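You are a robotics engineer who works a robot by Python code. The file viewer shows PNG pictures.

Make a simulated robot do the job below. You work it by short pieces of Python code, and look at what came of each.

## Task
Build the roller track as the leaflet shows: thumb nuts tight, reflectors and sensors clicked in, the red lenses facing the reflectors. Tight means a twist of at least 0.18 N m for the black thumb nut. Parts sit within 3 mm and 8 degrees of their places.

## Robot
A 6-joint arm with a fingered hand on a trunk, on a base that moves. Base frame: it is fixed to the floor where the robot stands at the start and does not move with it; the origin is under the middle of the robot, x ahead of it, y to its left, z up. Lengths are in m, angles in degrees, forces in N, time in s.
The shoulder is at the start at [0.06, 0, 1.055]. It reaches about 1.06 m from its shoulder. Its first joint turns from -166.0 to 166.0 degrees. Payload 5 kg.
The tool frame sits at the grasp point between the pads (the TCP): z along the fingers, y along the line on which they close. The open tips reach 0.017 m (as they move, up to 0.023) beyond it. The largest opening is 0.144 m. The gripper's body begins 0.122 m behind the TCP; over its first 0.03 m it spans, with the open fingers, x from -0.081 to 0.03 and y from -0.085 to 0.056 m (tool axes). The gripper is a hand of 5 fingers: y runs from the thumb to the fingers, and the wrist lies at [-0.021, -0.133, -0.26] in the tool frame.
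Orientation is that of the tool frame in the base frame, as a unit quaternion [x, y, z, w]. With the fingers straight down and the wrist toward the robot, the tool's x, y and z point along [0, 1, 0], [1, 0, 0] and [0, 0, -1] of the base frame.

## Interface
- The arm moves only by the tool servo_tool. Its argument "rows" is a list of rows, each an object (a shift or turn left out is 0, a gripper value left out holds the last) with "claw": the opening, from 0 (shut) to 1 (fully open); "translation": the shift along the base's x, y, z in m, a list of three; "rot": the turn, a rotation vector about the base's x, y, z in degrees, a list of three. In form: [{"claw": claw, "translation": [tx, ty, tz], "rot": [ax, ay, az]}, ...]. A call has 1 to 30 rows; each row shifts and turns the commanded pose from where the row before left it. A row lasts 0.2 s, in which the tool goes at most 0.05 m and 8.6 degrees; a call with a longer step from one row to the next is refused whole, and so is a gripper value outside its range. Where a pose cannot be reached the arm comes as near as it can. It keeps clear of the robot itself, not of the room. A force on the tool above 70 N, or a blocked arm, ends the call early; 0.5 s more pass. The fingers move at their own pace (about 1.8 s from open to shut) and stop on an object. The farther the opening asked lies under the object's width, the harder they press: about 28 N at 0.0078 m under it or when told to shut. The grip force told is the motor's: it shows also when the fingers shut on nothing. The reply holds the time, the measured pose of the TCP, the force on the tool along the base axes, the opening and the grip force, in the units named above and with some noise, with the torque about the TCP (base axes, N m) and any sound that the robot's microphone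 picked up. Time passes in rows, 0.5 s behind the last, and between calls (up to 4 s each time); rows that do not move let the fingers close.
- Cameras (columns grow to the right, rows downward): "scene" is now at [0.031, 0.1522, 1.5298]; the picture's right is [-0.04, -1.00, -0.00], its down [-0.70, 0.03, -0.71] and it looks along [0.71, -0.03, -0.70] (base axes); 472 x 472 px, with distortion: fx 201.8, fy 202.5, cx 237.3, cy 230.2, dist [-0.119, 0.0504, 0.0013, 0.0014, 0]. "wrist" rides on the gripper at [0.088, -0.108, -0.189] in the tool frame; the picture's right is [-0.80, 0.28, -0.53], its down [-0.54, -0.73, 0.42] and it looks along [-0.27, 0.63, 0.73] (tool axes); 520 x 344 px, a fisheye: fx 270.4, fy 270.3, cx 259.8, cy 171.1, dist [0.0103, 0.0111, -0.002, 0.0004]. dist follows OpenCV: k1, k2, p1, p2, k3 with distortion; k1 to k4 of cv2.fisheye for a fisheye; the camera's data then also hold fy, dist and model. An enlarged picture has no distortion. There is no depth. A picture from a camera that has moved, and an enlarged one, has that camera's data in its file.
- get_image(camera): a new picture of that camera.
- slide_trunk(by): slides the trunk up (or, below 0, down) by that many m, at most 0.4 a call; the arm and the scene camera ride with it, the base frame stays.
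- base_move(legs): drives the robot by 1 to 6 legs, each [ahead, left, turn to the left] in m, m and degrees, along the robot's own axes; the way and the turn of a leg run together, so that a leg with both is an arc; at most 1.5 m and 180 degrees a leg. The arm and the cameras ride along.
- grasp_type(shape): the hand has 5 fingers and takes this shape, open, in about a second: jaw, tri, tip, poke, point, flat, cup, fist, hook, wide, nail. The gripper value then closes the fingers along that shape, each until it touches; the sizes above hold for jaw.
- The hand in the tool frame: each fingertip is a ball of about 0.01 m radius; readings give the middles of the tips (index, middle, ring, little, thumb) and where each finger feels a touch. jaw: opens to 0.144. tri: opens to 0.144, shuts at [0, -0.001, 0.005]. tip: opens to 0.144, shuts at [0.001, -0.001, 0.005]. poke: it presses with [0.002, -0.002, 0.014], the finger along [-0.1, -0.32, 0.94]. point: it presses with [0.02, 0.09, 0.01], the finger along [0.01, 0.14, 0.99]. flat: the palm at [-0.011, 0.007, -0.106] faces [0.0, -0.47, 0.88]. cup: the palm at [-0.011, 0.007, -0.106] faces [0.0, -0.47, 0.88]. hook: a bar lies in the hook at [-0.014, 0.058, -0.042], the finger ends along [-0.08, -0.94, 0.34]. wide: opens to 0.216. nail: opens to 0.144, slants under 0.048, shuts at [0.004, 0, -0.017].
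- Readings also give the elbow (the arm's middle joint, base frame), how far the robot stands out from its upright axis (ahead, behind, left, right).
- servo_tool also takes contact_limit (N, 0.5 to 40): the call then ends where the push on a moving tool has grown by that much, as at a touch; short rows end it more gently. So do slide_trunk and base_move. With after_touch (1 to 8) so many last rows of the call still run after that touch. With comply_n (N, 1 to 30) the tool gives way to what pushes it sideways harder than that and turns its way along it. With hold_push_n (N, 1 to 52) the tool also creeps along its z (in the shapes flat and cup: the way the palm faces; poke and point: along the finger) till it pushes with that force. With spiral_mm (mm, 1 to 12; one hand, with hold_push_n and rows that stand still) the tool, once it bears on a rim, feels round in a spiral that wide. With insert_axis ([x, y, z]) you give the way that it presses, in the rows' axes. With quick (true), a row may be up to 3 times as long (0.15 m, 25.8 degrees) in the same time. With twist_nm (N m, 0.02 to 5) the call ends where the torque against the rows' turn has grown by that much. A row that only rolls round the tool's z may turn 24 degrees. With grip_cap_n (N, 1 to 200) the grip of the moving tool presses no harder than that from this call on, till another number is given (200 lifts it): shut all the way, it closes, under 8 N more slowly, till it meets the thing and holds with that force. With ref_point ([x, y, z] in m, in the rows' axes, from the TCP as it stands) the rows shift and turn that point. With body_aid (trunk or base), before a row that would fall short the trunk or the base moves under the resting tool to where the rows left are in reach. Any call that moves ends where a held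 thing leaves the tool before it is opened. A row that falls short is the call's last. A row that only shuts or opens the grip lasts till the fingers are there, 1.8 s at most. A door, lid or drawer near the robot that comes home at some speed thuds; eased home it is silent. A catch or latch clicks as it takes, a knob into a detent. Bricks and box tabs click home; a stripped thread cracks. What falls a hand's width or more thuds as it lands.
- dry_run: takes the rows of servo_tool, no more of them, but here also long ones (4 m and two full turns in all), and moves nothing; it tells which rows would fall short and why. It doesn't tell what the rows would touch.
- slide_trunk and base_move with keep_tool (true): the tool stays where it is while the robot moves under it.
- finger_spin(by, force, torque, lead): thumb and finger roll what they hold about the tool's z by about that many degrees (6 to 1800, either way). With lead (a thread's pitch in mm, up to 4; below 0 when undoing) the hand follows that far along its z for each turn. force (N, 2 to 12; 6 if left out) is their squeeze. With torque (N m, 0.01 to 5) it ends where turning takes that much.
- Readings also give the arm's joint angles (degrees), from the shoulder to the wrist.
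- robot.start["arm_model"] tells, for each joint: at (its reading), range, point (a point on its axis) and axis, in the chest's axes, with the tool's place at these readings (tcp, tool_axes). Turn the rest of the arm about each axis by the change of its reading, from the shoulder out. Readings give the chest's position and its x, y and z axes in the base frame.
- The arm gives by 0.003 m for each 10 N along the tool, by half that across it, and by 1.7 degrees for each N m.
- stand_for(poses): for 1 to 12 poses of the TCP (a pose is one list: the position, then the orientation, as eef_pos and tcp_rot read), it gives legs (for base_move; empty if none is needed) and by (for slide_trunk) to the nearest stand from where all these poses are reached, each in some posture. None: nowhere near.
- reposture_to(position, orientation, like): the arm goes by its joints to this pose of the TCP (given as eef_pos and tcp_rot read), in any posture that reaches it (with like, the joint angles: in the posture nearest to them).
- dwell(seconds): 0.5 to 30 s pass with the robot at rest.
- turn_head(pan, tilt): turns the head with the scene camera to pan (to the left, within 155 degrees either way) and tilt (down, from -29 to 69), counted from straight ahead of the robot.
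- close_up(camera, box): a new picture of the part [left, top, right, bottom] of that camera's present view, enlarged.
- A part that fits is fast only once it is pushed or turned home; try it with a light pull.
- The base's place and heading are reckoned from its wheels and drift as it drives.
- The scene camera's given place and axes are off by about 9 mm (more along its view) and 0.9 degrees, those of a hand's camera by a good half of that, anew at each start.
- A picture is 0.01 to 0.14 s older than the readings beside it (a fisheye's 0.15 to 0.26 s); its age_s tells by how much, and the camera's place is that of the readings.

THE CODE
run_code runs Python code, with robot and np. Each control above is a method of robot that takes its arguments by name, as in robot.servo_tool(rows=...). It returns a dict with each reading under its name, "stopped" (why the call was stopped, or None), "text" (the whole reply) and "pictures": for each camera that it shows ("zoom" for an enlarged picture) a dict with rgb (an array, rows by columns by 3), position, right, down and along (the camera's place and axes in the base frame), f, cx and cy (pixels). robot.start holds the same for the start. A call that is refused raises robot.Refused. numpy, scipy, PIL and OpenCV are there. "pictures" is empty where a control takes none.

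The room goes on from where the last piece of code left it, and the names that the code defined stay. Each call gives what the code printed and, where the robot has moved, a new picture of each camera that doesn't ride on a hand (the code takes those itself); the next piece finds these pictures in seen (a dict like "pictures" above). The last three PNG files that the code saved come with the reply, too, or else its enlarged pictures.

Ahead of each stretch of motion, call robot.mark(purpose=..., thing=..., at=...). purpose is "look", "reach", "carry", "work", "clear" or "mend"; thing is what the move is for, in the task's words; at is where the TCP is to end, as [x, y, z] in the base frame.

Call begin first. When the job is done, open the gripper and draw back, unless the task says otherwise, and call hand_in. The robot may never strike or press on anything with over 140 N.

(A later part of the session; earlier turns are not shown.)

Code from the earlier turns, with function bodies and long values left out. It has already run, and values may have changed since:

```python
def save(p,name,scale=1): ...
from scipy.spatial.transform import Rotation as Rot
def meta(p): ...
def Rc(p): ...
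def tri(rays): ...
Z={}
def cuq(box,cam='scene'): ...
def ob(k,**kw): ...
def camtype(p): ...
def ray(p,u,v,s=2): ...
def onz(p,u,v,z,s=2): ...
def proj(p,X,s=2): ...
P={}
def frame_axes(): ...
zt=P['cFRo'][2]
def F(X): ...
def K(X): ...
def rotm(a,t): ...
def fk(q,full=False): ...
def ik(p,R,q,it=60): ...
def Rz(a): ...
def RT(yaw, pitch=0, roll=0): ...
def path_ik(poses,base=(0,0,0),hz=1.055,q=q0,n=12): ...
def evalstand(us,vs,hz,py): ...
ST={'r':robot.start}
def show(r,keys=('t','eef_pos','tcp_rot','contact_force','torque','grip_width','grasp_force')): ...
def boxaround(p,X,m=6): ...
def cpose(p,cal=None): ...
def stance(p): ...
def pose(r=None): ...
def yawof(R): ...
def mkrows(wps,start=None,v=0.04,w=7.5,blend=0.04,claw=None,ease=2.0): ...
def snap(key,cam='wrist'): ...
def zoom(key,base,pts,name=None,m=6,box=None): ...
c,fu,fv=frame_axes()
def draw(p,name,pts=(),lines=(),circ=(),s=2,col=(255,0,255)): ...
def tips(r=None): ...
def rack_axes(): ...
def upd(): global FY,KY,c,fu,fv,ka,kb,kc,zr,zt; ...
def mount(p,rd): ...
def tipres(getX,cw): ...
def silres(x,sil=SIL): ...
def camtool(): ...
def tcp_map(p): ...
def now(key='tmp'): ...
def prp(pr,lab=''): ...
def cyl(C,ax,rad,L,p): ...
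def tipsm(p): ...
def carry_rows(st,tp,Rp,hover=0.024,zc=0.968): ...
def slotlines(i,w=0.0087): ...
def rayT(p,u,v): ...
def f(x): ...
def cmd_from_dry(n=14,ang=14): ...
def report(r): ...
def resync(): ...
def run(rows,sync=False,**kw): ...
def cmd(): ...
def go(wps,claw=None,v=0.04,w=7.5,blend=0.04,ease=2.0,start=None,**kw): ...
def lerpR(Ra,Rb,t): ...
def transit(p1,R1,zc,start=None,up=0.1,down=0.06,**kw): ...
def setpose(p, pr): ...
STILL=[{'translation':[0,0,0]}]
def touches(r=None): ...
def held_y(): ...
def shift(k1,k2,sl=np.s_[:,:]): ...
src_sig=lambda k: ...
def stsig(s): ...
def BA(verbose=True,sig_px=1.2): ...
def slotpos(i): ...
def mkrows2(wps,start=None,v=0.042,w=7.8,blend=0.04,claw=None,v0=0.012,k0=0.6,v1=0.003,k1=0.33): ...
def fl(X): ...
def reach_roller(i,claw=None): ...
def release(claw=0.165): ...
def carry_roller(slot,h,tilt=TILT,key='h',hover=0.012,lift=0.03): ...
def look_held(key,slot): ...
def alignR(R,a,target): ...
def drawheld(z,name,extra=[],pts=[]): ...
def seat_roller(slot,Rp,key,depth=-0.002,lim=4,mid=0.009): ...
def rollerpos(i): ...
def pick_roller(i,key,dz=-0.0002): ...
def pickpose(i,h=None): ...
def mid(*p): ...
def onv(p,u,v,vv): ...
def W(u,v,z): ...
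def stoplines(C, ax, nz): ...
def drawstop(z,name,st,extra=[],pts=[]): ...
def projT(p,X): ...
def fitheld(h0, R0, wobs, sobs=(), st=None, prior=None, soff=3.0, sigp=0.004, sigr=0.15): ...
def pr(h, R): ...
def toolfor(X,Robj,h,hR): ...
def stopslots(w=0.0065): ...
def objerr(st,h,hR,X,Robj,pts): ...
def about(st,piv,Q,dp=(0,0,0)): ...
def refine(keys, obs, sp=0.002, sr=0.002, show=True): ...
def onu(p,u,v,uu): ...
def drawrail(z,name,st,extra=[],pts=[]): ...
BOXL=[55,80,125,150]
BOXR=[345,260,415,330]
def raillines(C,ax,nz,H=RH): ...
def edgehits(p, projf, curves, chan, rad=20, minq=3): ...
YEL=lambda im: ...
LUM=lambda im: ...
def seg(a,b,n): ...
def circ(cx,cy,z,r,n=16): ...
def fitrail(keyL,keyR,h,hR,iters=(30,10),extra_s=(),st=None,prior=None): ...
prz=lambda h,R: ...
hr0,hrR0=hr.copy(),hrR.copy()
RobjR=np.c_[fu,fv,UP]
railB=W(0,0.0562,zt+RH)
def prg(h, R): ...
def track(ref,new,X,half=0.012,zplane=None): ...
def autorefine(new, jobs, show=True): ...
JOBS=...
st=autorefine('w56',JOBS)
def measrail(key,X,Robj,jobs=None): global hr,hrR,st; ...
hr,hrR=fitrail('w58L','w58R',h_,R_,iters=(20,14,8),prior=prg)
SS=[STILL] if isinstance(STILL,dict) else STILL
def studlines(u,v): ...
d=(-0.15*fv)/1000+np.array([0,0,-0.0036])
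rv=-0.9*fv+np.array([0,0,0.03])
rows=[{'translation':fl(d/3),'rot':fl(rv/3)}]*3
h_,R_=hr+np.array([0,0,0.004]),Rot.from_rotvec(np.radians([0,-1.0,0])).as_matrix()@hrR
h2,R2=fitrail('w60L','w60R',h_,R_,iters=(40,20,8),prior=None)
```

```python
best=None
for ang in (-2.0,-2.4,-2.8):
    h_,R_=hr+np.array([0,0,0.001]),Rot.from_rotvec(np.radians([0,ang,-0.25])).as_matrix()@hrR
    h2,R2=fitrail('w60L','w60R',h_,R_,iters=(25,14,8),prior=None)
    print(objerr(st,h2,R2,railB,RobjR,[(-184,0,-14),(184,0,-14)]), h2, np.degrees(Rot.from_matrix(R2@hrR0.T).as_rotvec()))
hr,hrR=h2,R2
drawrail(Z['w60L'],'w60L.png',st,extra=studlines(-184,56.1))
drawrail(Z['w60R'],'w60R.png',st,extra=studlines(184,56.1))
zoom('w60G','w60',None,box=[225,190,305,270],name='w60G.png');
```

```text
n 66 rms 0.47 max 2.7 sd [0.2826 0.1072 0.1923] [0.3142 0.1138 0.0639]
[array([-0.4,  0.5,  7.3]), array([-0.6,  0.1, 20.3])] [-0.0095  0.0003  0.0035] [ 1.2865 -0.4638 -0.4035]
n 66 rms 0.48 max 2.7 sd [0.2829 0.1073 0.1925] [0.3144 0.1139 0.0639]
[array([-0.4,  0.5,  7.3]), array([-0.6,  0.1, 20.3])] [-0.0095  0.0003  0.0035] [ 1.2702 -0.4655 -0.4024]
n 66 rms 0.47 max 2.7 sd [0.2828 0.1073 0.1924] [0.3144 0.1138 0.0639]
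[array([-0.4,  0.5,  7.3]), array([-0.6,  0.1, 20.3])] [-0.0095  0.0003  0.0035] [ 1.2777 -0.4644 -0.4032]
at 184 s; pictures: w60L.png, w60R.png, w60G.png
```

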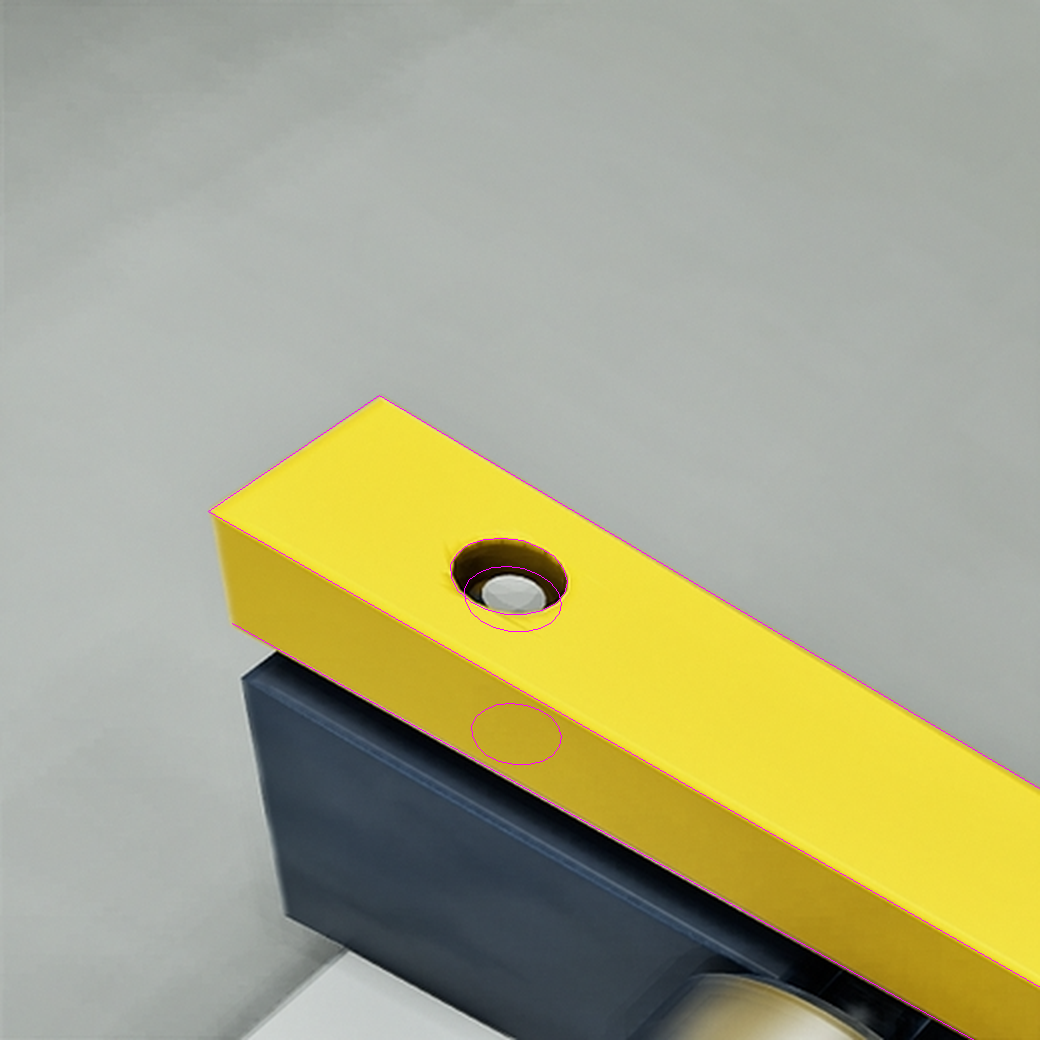

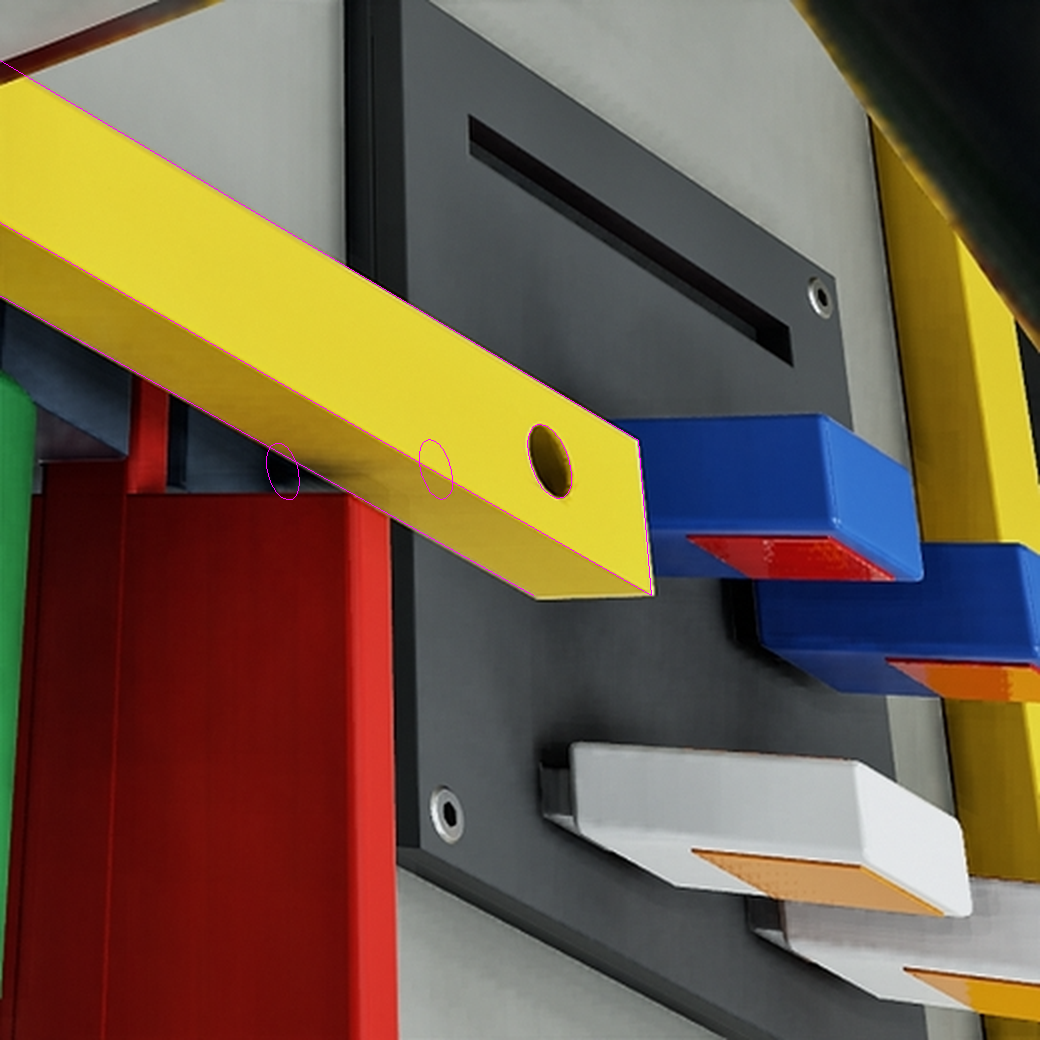

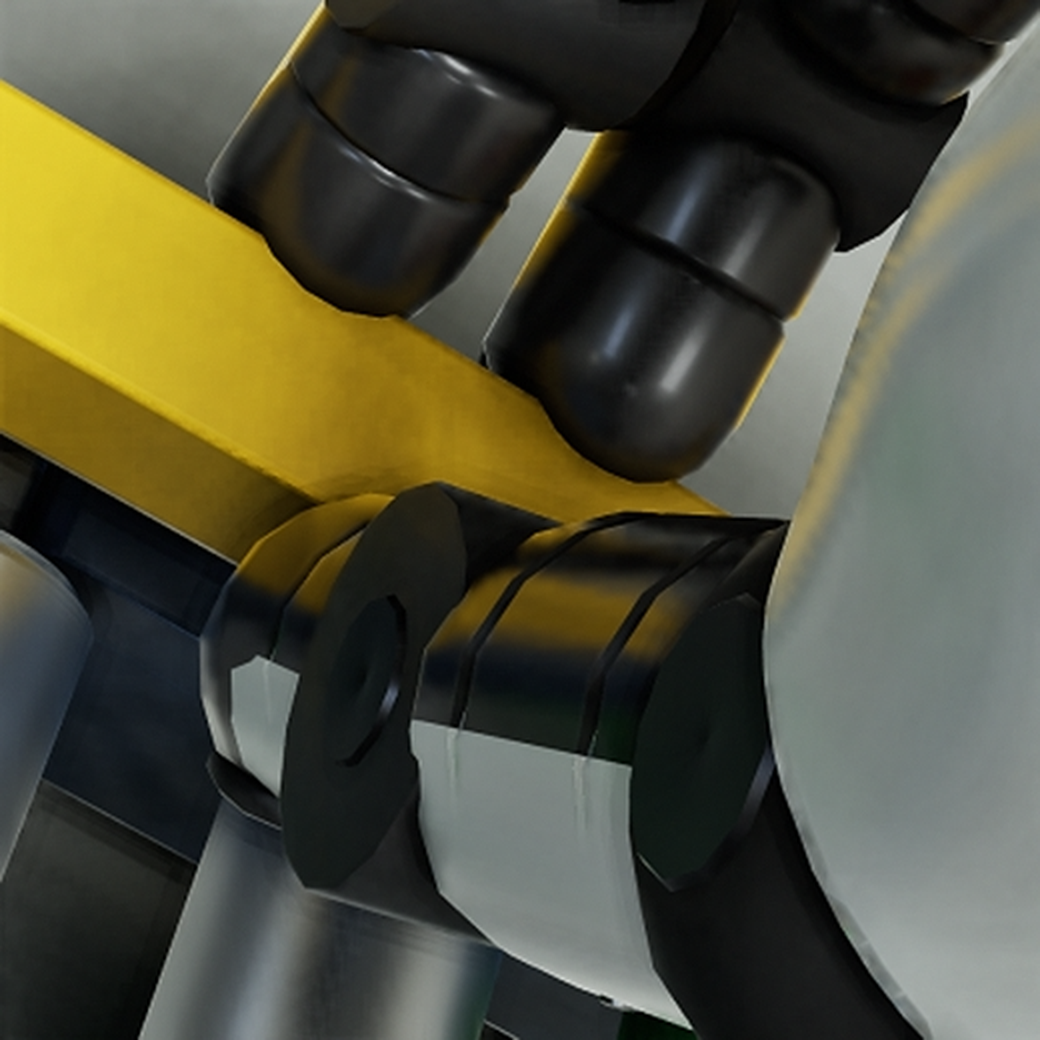

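```python
d=(0.4*fu)/1000+np.array([0,0,-0.003])
rv=0.9*fv
rows=[{'translation':fl(d/2),'rot':fl(rv/2)}]*2+[{'translation':[0,0,-0.003]}]*3+[{'translation':[0,0,-0.0015]}]*3
r=run(rows+SS,contact_limit=5)
print(r['stopped'])
key='w61'; snap(key); zoom(key+'L',key,None,box=BOXL); zoom(key+'R',key,None,box=BOXR)
st=autorefine(key,JOBS)
# start from the level rail through the pinch point
Rg=st[1].T@RobjR; hg=hr.copy()
hr,hrR=fitrail(key+'L',key+'R',hg,Rg,iters=(40,20,8),prior=None)
print(objerr(st,hr,hrR,railB,RobjR,[(-184,0,-14),(184,0,-14)]), hr)
drawrail(Z['w61L'],'w61L.png',st,extra=studlines(-184,56.1))
drawrail(Z['w61R'],'w61R.png',st,extra=studlines(184,56.1))
```

```text
t 186.3 p [0.6539 0.1458 0.9182] yaw -8.4 err [0.5 0.5 0.6] [-0.17  0.3   0.17] F [0.2, -1.1, 0.4] T [0.05, -0.03, 0.01] w 0.0102 g 15.7 ['touch: [[0.0133, 0.0079, 0.0063], [-0.0123, 0.0075, 0.0052], -, -, [0.0001, -0.0074, 0.0039]]', "stopped in row 9: the force on the tool changed by as much as was asked; the commanded pose now lies on the row's line, as far along as the tool got"]
stopped in row 9: the force on the tool changed by as much as was asked; the commanded pose now lies on the row's line, as far along as the tool got
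out studFL
out cFLo
out screwFL
out sockFL
lost cBLi (array([604.8599, 570.2898]), np.float32(0.7758355))
adj [-0.01 -0.   -0.  ] [-0.  -0.2  0.3] res [ 0. -0.]
n 59 rms 0.91 max 3.5 sd [0.2823 0.1122 0.1955] [0.3353 0.1136 0.064 ]
[array([-0.6,  0.5,  0.5]), array([-0.6,  0.9, -0.1])] [-0.0098 -0.      0.0036]
at 186 s; pictures: scene, w61L.png, w61R.png
```

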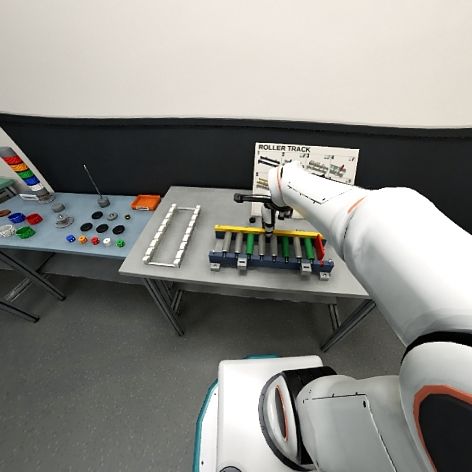

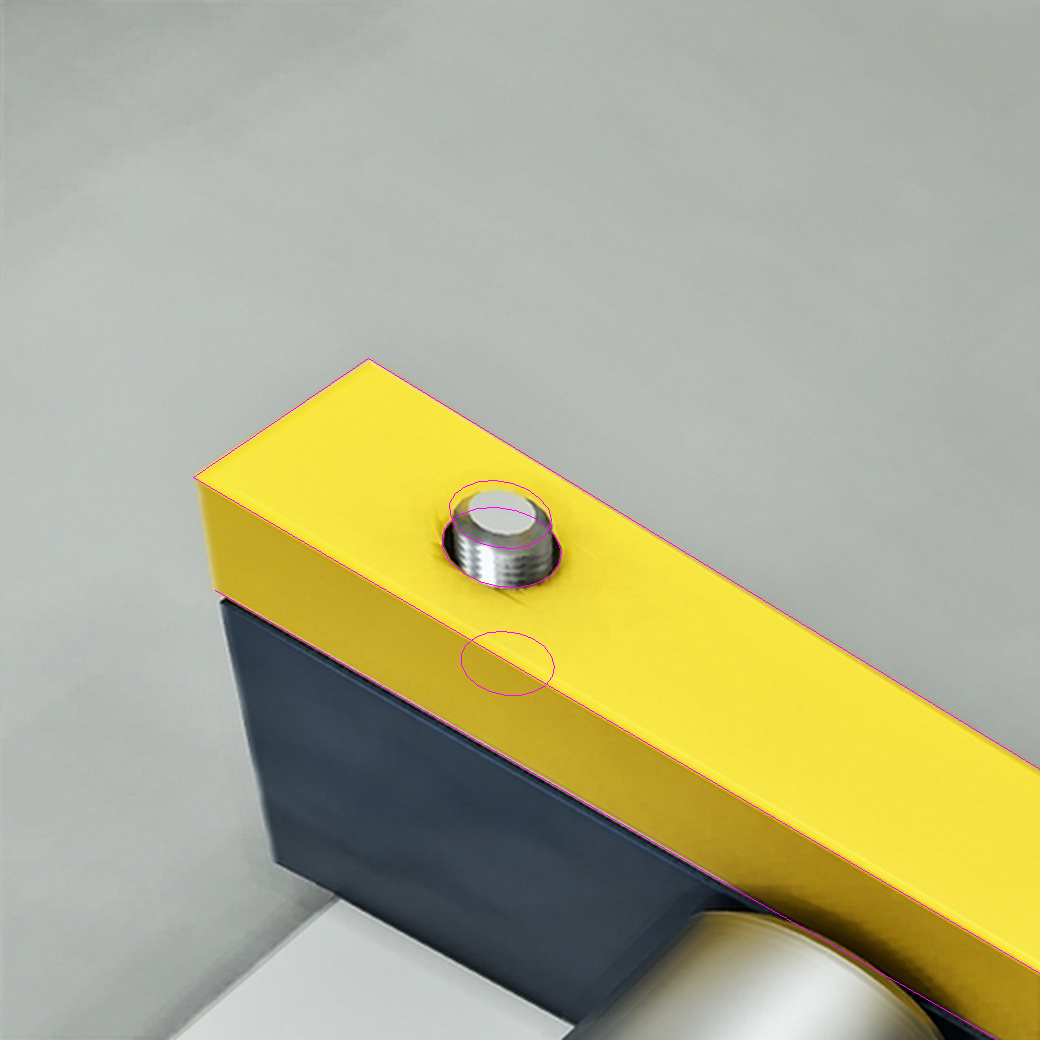

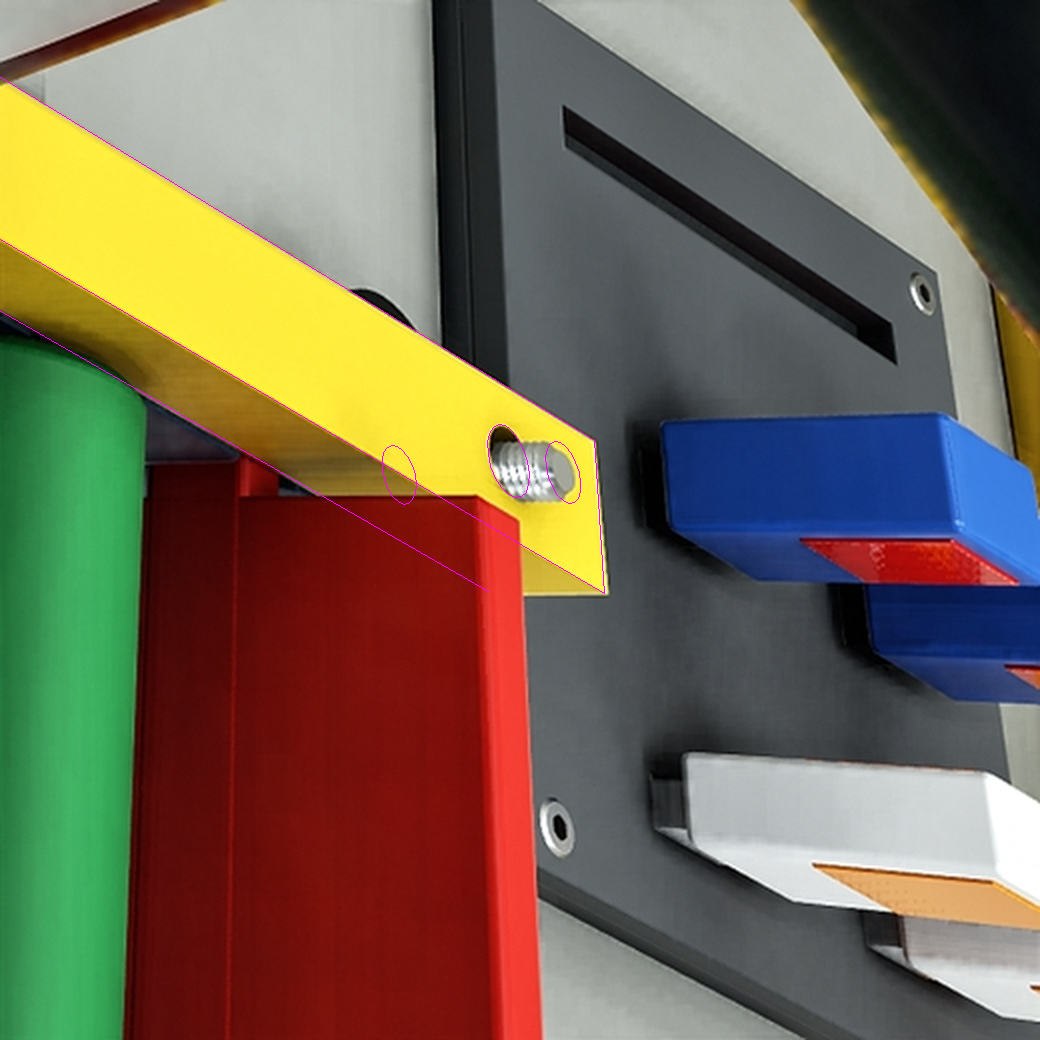

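```python
a,b=P['r2holeN'],P['r2holeF']; ax2=(b-a); ax2[2]=0; print(np.linalg.norm(ax2)); ax2/=np.linalg.norm(ax2); c2=(a+b)/2
yaw2=np.degrees(np.arctan2(ax2[1],ax2[0]))-90; print(c2,yaw2,F(c2))
g2=c2-0.010*ax2; g2[2]=0.858
p0,R0=cmd()
wps=[(p0+[0,0,0.06],R0),(W(0.30,0.12,0.99),RT(-70)),(g2+[0,0,0.075],RT(yaw2)),(g2+[0,0,0.027],RT(yaw2))]
rows=mkrows2(wps,start=(p0,R0),blend=[0.04,0.1,0.04],claw=0.25); print(len(rows))
print(robot.dry_run(rows=rows)['text'])
print(ST['r']['text'])
```

```text
0.3682390214930966
[ 0.6891 -0.3231  0.8545] -99.11599805574468 [449.461  157.6184 -46.0345]
20
every row is in reach
fingertips at the last pose, as now bent (base frame): [[0.689, -0.339, 0.879], [0.665, -0.336, 0.88], [0.646, -0.311, 0.978], [0.629, -0.306, 0.985], [0.681, -0.306, 0.881]]
t: 186.3
eef_pos: [0.6539, 0.1458, 0.9182]
tcp_rot: [0.757, 0.654, -0.01, 0.0]
contact_force: [0.2, -1.1, 0.4]
torque: [0.05, -0.03, 0.01]
grip_width: 0.0102
grasp_force: 15.7
shape: tri
fingertips: [[0.0131, 0.0152, 0.006], [-0.0121, 0.0159, 0.004], [-0.0348, -0.0063, -0.0935], [-0.0516, -0.0079, -0.1002], [0.0001, -0.0162, 0.004]]
touch: [[0.0133, 0.0079, 0.0063], [-0.0123, 0.0075, 0.0052], -, -, [0.0001, -0.0074, 0.0039]]
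joint angles: [-1.9, -12.4, 0.0, 124.6, -22.5, 38.1, 9.0]
elbow: [0.1264, 0.1368, 1.2978]
joints allow a turn about the tool's z of: [210.0, 0.0]
trunk travel left (down, up): [-0.354, 0.236]
robot x, y, heading: [0.1077, 0.1348, 0.1]
stands out: [0.621, 0.319, 0.319, 0.319]
chest position: [0.104, 0.1341, 0.9451]
chest axes: [[1.0, 0.0034, -0.0004], [-0.0034, 1.0, -0.0004], [0.0004, 0.0004, 1.0]]
head pan, tilt: [-2.1, 44.7]
stopped in row 9: the force on the tool changed by as much as was asked; the commanded pose now lies on the row's line, as far along as the tool got
at 186 s; pictures: scene
```

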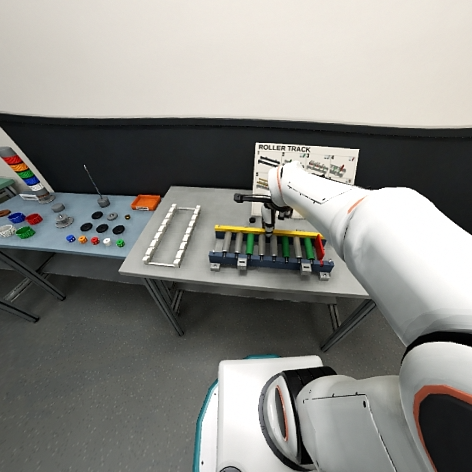

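```python
THING='yellow rail'
release(0.185)
robot.mark(purpose='reach',thing='yellow rail',at=fl(g2))
p0,R0=cmd()
wps=[(p0+[0,0,0.065],R0),(W(0.30,0.12,0.99),RT(-70)),(g2+[0,0,0.08],RT(yaw2)),(g2+[0,0,0.027],RT(yaw2))]
rows=mkrows2(wps,start=(p0,R0),blend=[0.04,0.1,0.04]); rows[3]['claw']=0.24
r=run(rows+SS)
snap('w62'); st=tcp_map(Z['w62']); prp(st)
draw(Z['w62'],'w62.png',pts=['r2holeN','r2holeF','nutA','nutB','nutC','nutD','senL','senR','refL','refR','trayscrew']);
```

```text
t 188.1 p [0.6519 0.1457 0.9172] yaw -8.4 err [-1.5  0.4 -0.4] [-0.34  0.31  0.17] F [0.3, 0.0, 0.0] T [-0.02, 0.01, 0.01] w 0.0245 g 0.2 ['mean force: [-0.12, 0.09, 0.27]']
t 193.6 p [ 0.6777 -0.3202  0.8854] yaw -98.9 err [-1.5  1.3  0.4] [0.14 0.33 0.17] F [0.3, -0.2, 0.2] T [-0.01, 0.02, 0.01] w 0.0366 g 0.1 []
 [ 0.6782 -0.322   0.8855] yaw -99.12 zax [-0.0029  0.0009 -1.    ]
at 194 s; pictures: scene, w62.png
```

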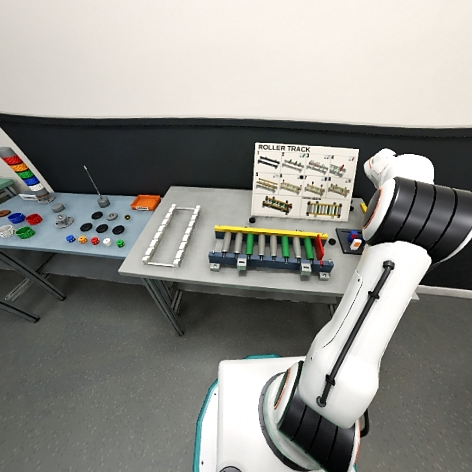

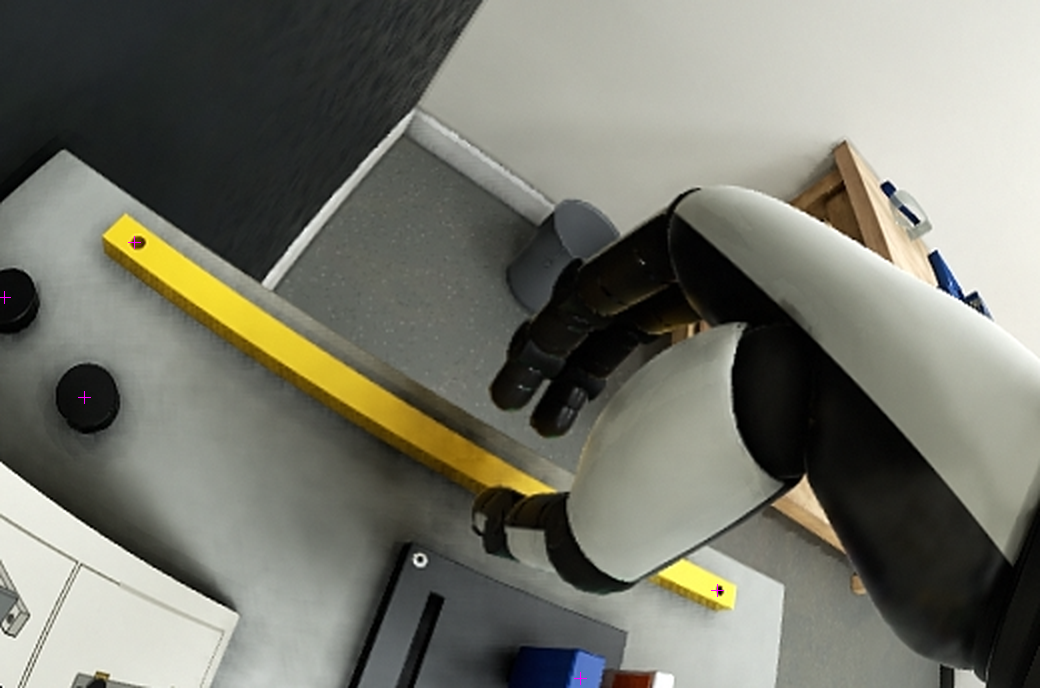

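```python
print(BOXL,BOXR)
zoom('w62L','w62',None,box=[40,90,120,170]); zoom('w62R','w62',None,box=[310,255,390,335])
Robj2=np.column_stack([-ax2,np.cross([0,0,1.],-ax2),[0,0,1.]])
print(RobjR, Robj2)
h2=st[1].T@(c2-st[0]); R2=st[1].T@Robj2
h2,R2=fitrail('w62L','w62R',h2,R2,iters=(30,14,8),prior=None)
print(h2, np.degrees(Rot.from_matrix(R2@hrR0.T).as_rotvec()))
print([F(st[0]+st[1]@(h2+R2@np.array([s*0.184,0,0]))) for s in(-1,1)], F(b),F(a))
zoom('w62C','w62',None,box=[10,165,80,235],name='w62C.png')
snap('s62','scene'); zoom('s62z','s62',None,box=[205,170,345,310],name='s62z.png');
```

```text
[55, 80, 125, 150] [345, 260, 415, 330]
[[-0.1395  0.9902  0.    ]
 [-0.9902 -0.1395  0.    ]
 [ 0.      0.      1.    ]] [[-0.9874 -0.1584  0.    ]
 [ 0.1584 -0.9874  0.    ]
 [-0.      0.      1.    ]]
n 66 rms 0.23 max 0.5 sd [0.3764 0.1119 0.2156] [0.3641 0.1547 0.0762]
[ 0.0091 -0.0006  0.0298] [-0.1087  0.465  -0.0488]
[array([453.0791, 339.6698, -44.6513]), array([445.9428, -28.2607, -45.0528])] [452.9853 341.7042 -46.0462] [445.9368 -26.4674 -46.0227]
at 194 s; pictures: w62C.png, s62z.png
```

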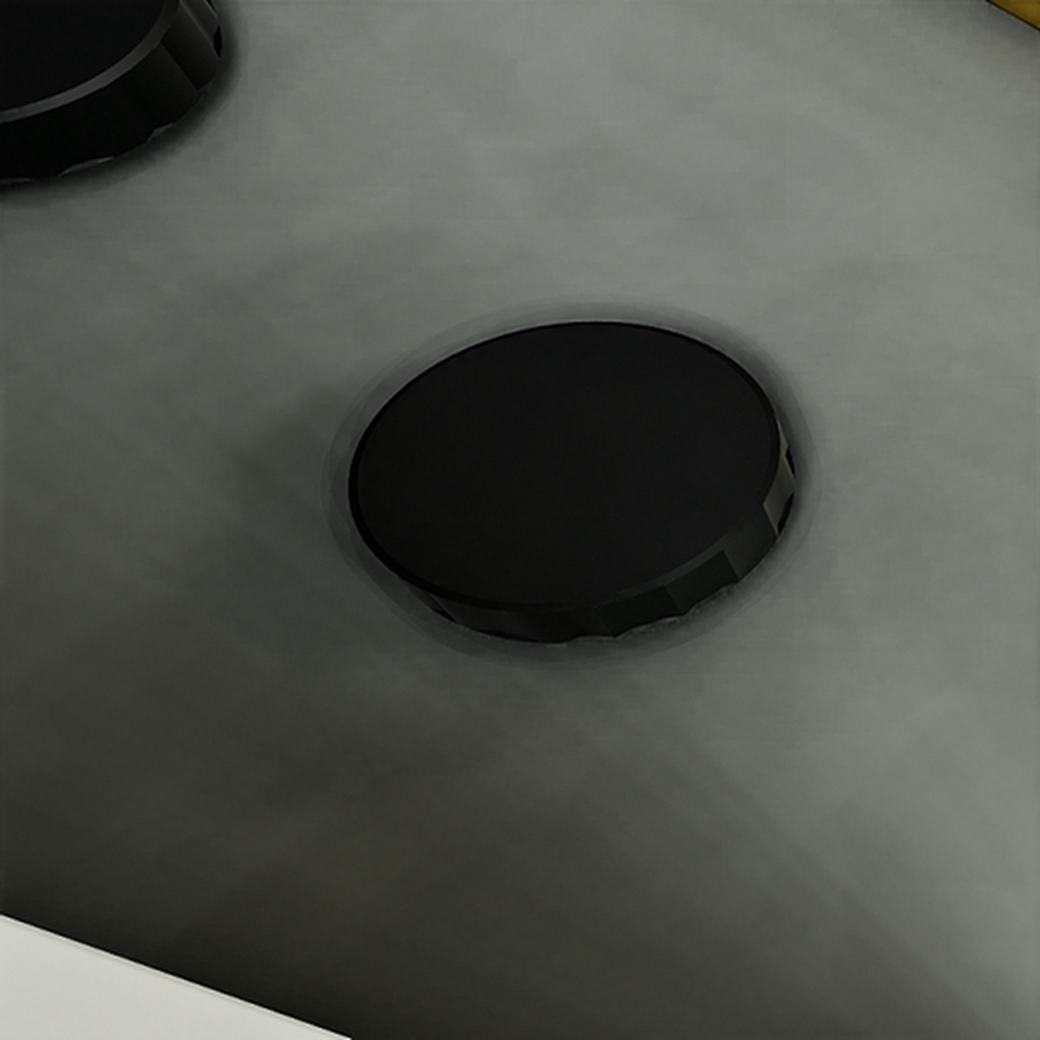

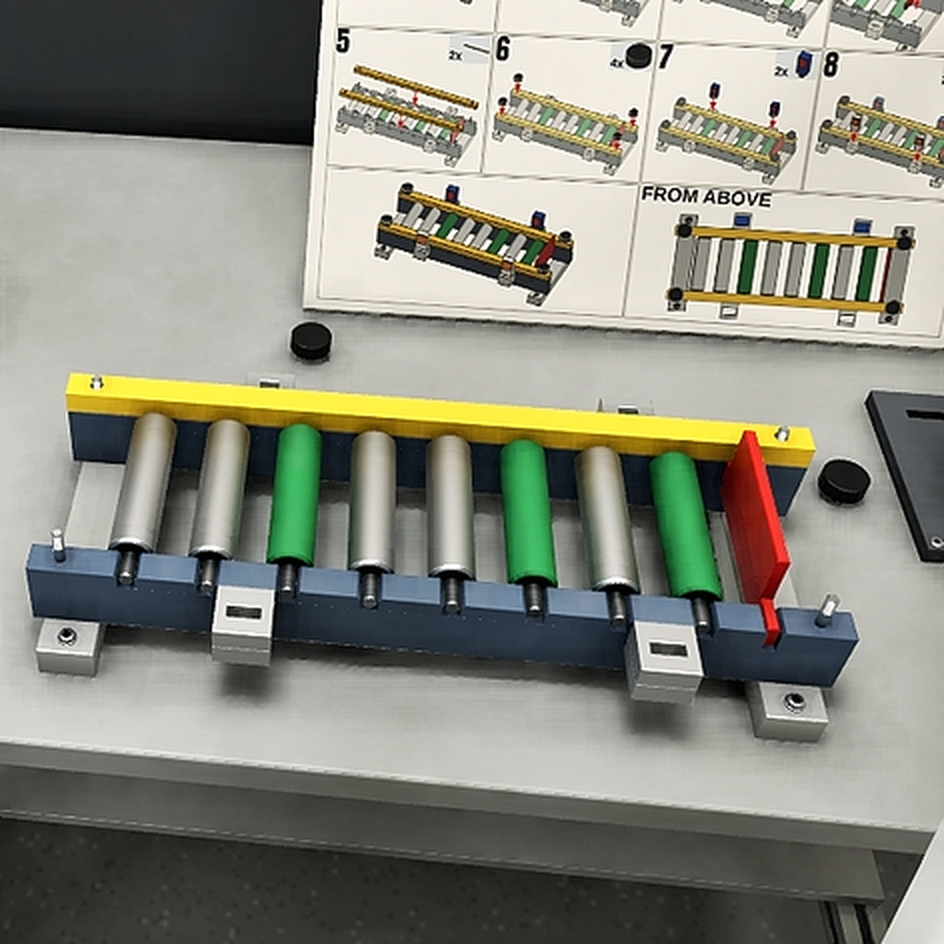

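```python
ob('nutC','w62C',565,462) if False else None
p0,R0=cmd()
tgt=p0+st[1]@np.array([0,-0.0004,0])+[0,0,-0.0268]
rows=mkrows2([(tgt,R0)],start=(p0,R0),v=0.012,v0=0.008,v1=0.003,k1=0.5)
r=run(rows,contact_limit=4)
r=run([{'claw':0.0},{'claw':0.0}],grip_cap_n=22)
print(r['text'])
```

```text
t 195.1 p [ 0.6786 -0.3202  0.8578] yaw -98.9 err [-0.7  0.9 -0.4] [0.14 0.33 0.17] F [-0.3, -0.4, -0.2] T [0.04, 0.02, -0.02] w 0.0368 g 1.5 ['touch: [-, -, -, -, [0.0053, -0.0334, 0.017]]']
t 196.4 p [ 0.6789 -0.3222  0.8576] yaw -98.9 err [-0.4 -1.1 -0.6] [0.14 0.33 0.17] F [-0.7, -0.7, 2.3] T [0.02, 0.01, 0.04] w 0.0216 g 21.4 ['mean force: [-0.31, -0.53, 1.2]', 'touch: [[0.0105, 0.0109, 0.0044], [-0.0122, 0.0108, 0.0048], -, -, [0.001, -0.0053, 0.0048]]']
t: 196.4
eef_pos: [0.6789, -0.3222, 0.8576]
tcp_rot: [0.997, -0.078, -0.003, -0.001]
contact_force: [-0.7, -0.7, 2.3]
mean force: [-0.31, -0.53, 1.2]
torque: [0.02, 0.01, 0.04]
grip_width: 0.0216
grasp_force: 21.4
shape: tri
fingertips: [[0.0104, 0.0187, 0.0037], [-0.0135, 0.0183, 0.0041], [-0.0345, -0.009, -0.0915], [-0.052, -0.0083, -0.0987], [0.0006, -0.0129, 0.0012]]
touch: [[0.0105, 0.0109, 0.0044], [-0.0122, 0.0108, 0.0048], -, -, [0.001, -0.0053, 0.0048]]
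joint angles: [32.1, 29.6, 0.0, 81.8, -59.4, 70.0, 65.9]
elbow: [0.3424, 0.0229, 1.2352]
joints allow a turn about the tool's z of: [60.0, -50.0]
trunk travel left (down, up): [-0.354, 0.236]
robot x, y, heading: [0.1077, 0.1348, 0.1]
stands out: [0.698, 0.319, 0.319, 0.531]
chest position: [0.1063, 0.1338, 0.9452]
chest axes: [[1.0, 0.0034, -0.0009], [-0.0034, 1.0, 0.0006], [0.0009, -0.0006, 1.0]]
head pan, tilt: [-2.1, 44.7]
at 196 s; pictures: scene
```

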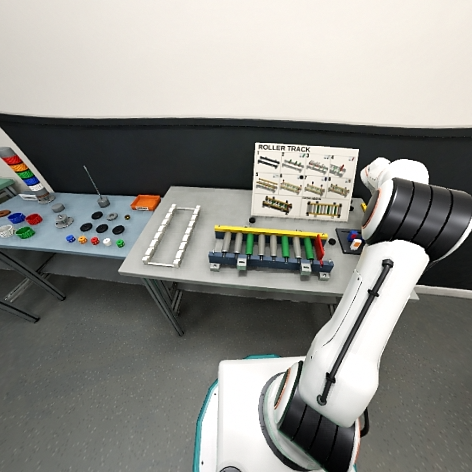

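```python
rr=robot.get_image(camera='wrist'); print(rr['text'])
snap('w63'); zoom('w63G','w63',None,box=[225,190,305,270],name='w63G.png')
zoom('w63L','w63',None,box=BOXL); zoom('w63R','w63',None,box=BOXR)
st=tcp_map(Z['w63'])
h3,R3=fitrail('w63L','w63R',np.array([0.0095,0.002,0.0035]),R2,iters=(40,20,8),prior=None)
print(h3, np.degrees(Rot.from_matrix(R3@hrR0.T).as_rotvec()))
```

```text
taken
n 66 rms 0.32 max 0.7 sd [0.3121 0.0955 0.1523] [0.3068 0.1122 0.0652]
[0.0103 0.0031 0.0041] [-1.102   0.3905  0.4553]
at 196 s; pictures: w63G.png
```

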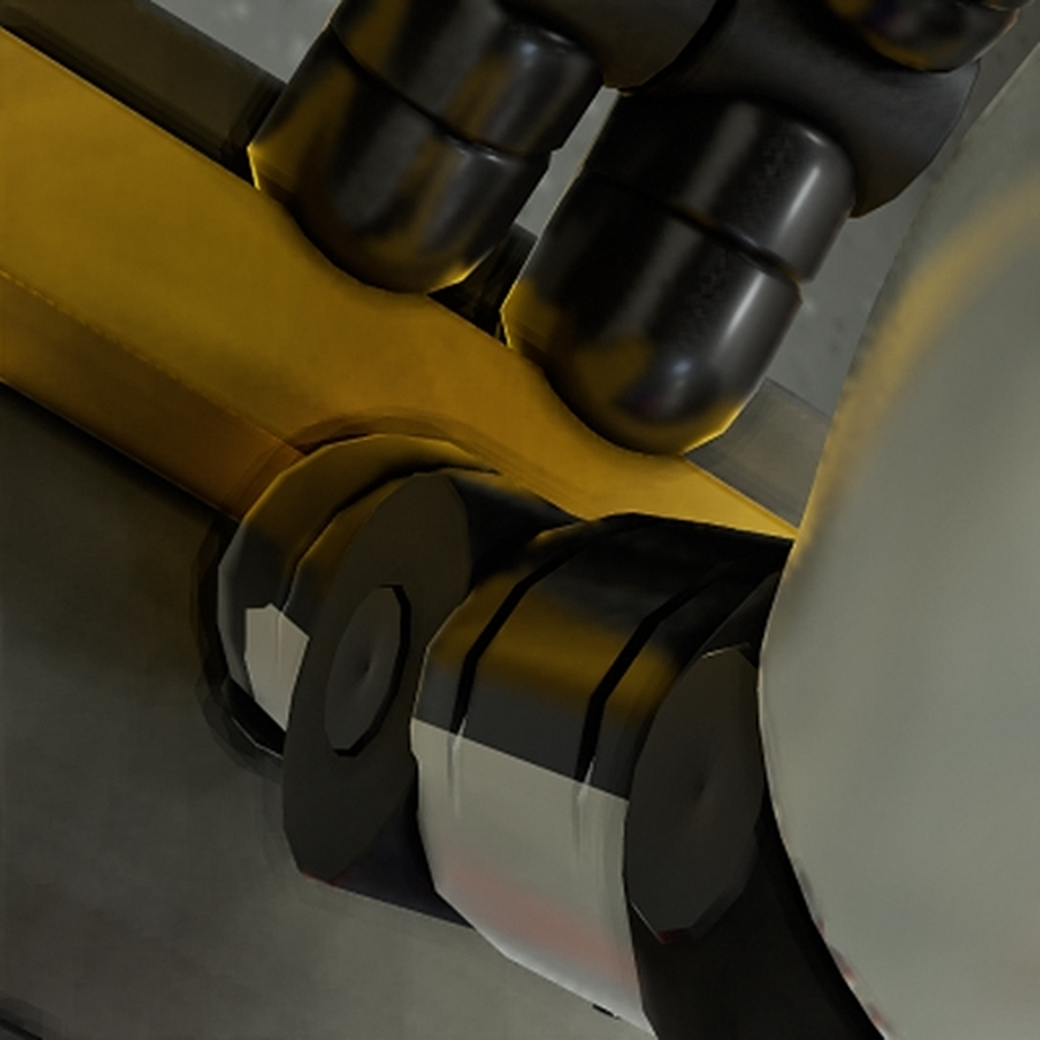

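```python
robot.mark(purpose='carry',thing='yellow rail',at=fl(W(0.010,-0.056,0.918)))
r=run([{'translation':[0,0,0.003]},{'translation':[0,0,0.005]},{'translation':[0,0,0.004]}]+SS)
print(r['fingertips'])
snap('w64'); zoom('w64G','w64',None,box=[225,190,305,270],name='w64G.png')
zoom('w64L','w64',None,box=BOXL); zoom('w64R','w64',None,box=BOXR)
st=tcp_map(Z['w64'])
h4,R4=fitrail('w64L','w64R',h3,R3,iters=(40,20,8),prior=None)
print(h4, np.degrees(Rot.from_matrix(R4@hrR0.T).as_rotvec()))
```

```text
t 197.4 p [ 0.6794 -0.3207  0.8699] yaw -98.9 err [ 0.1  0.4 -0.3] [0.14 0.33 0.17] F [-0.8, 0.2, -1.0] T [0.01, -0.01, -0.06] w 0.0148 g 21.7 ['touch: [[0.0114, 0.0052, 0.0063], [-0.0102, 0.0071, 0.0098], -, -, [-0.004, -0.008, 0.0118]]']
[[0.0106, 0.0125, 0.0036], [-0.0124, 0.0129, 0.0037], [-0.0352, -0.0064, -0.0931], [-0.0533, -0.0082, -0.1], [0.0004, -0.0077, 0.0012]]
n 36 rms 1.24 max 3.9 sd [0.815  0.2059 0.3536] [0.5773 0.2802 0.1613]
[0.0087 0.0025 0.0057] [-23.0148   0.2743   0.6032]
at 197 s; pictures: scene, w64G.png
```

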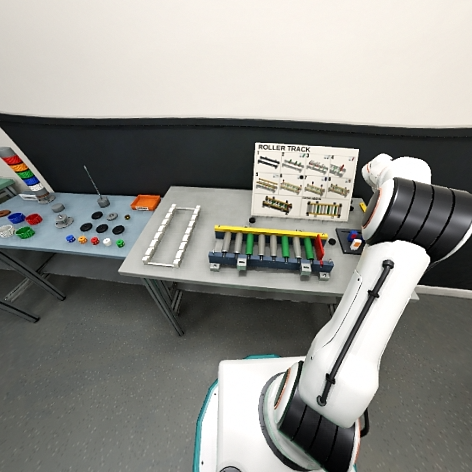

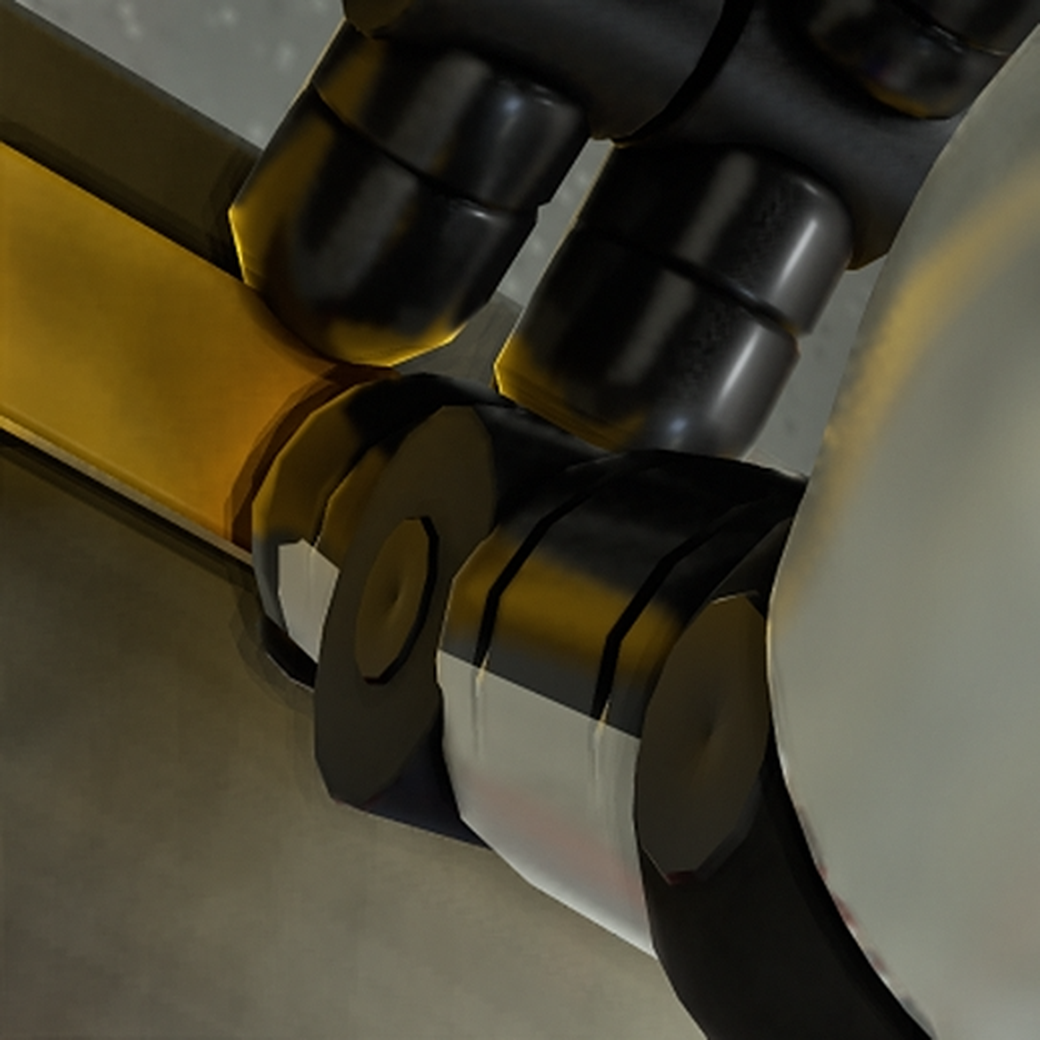

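```python
save(Z['w64'],'w64.png',2)
hr_,hrR_=hr,hrR
hr,hrR=h4,R4
drawrail(Z['w64L'],'w64L.png',st); drawrail(Z['w64R'],'w64R.png',st);
```

```text
at 197 s; pictures: w64.png, w64L.png, w64R.png
```

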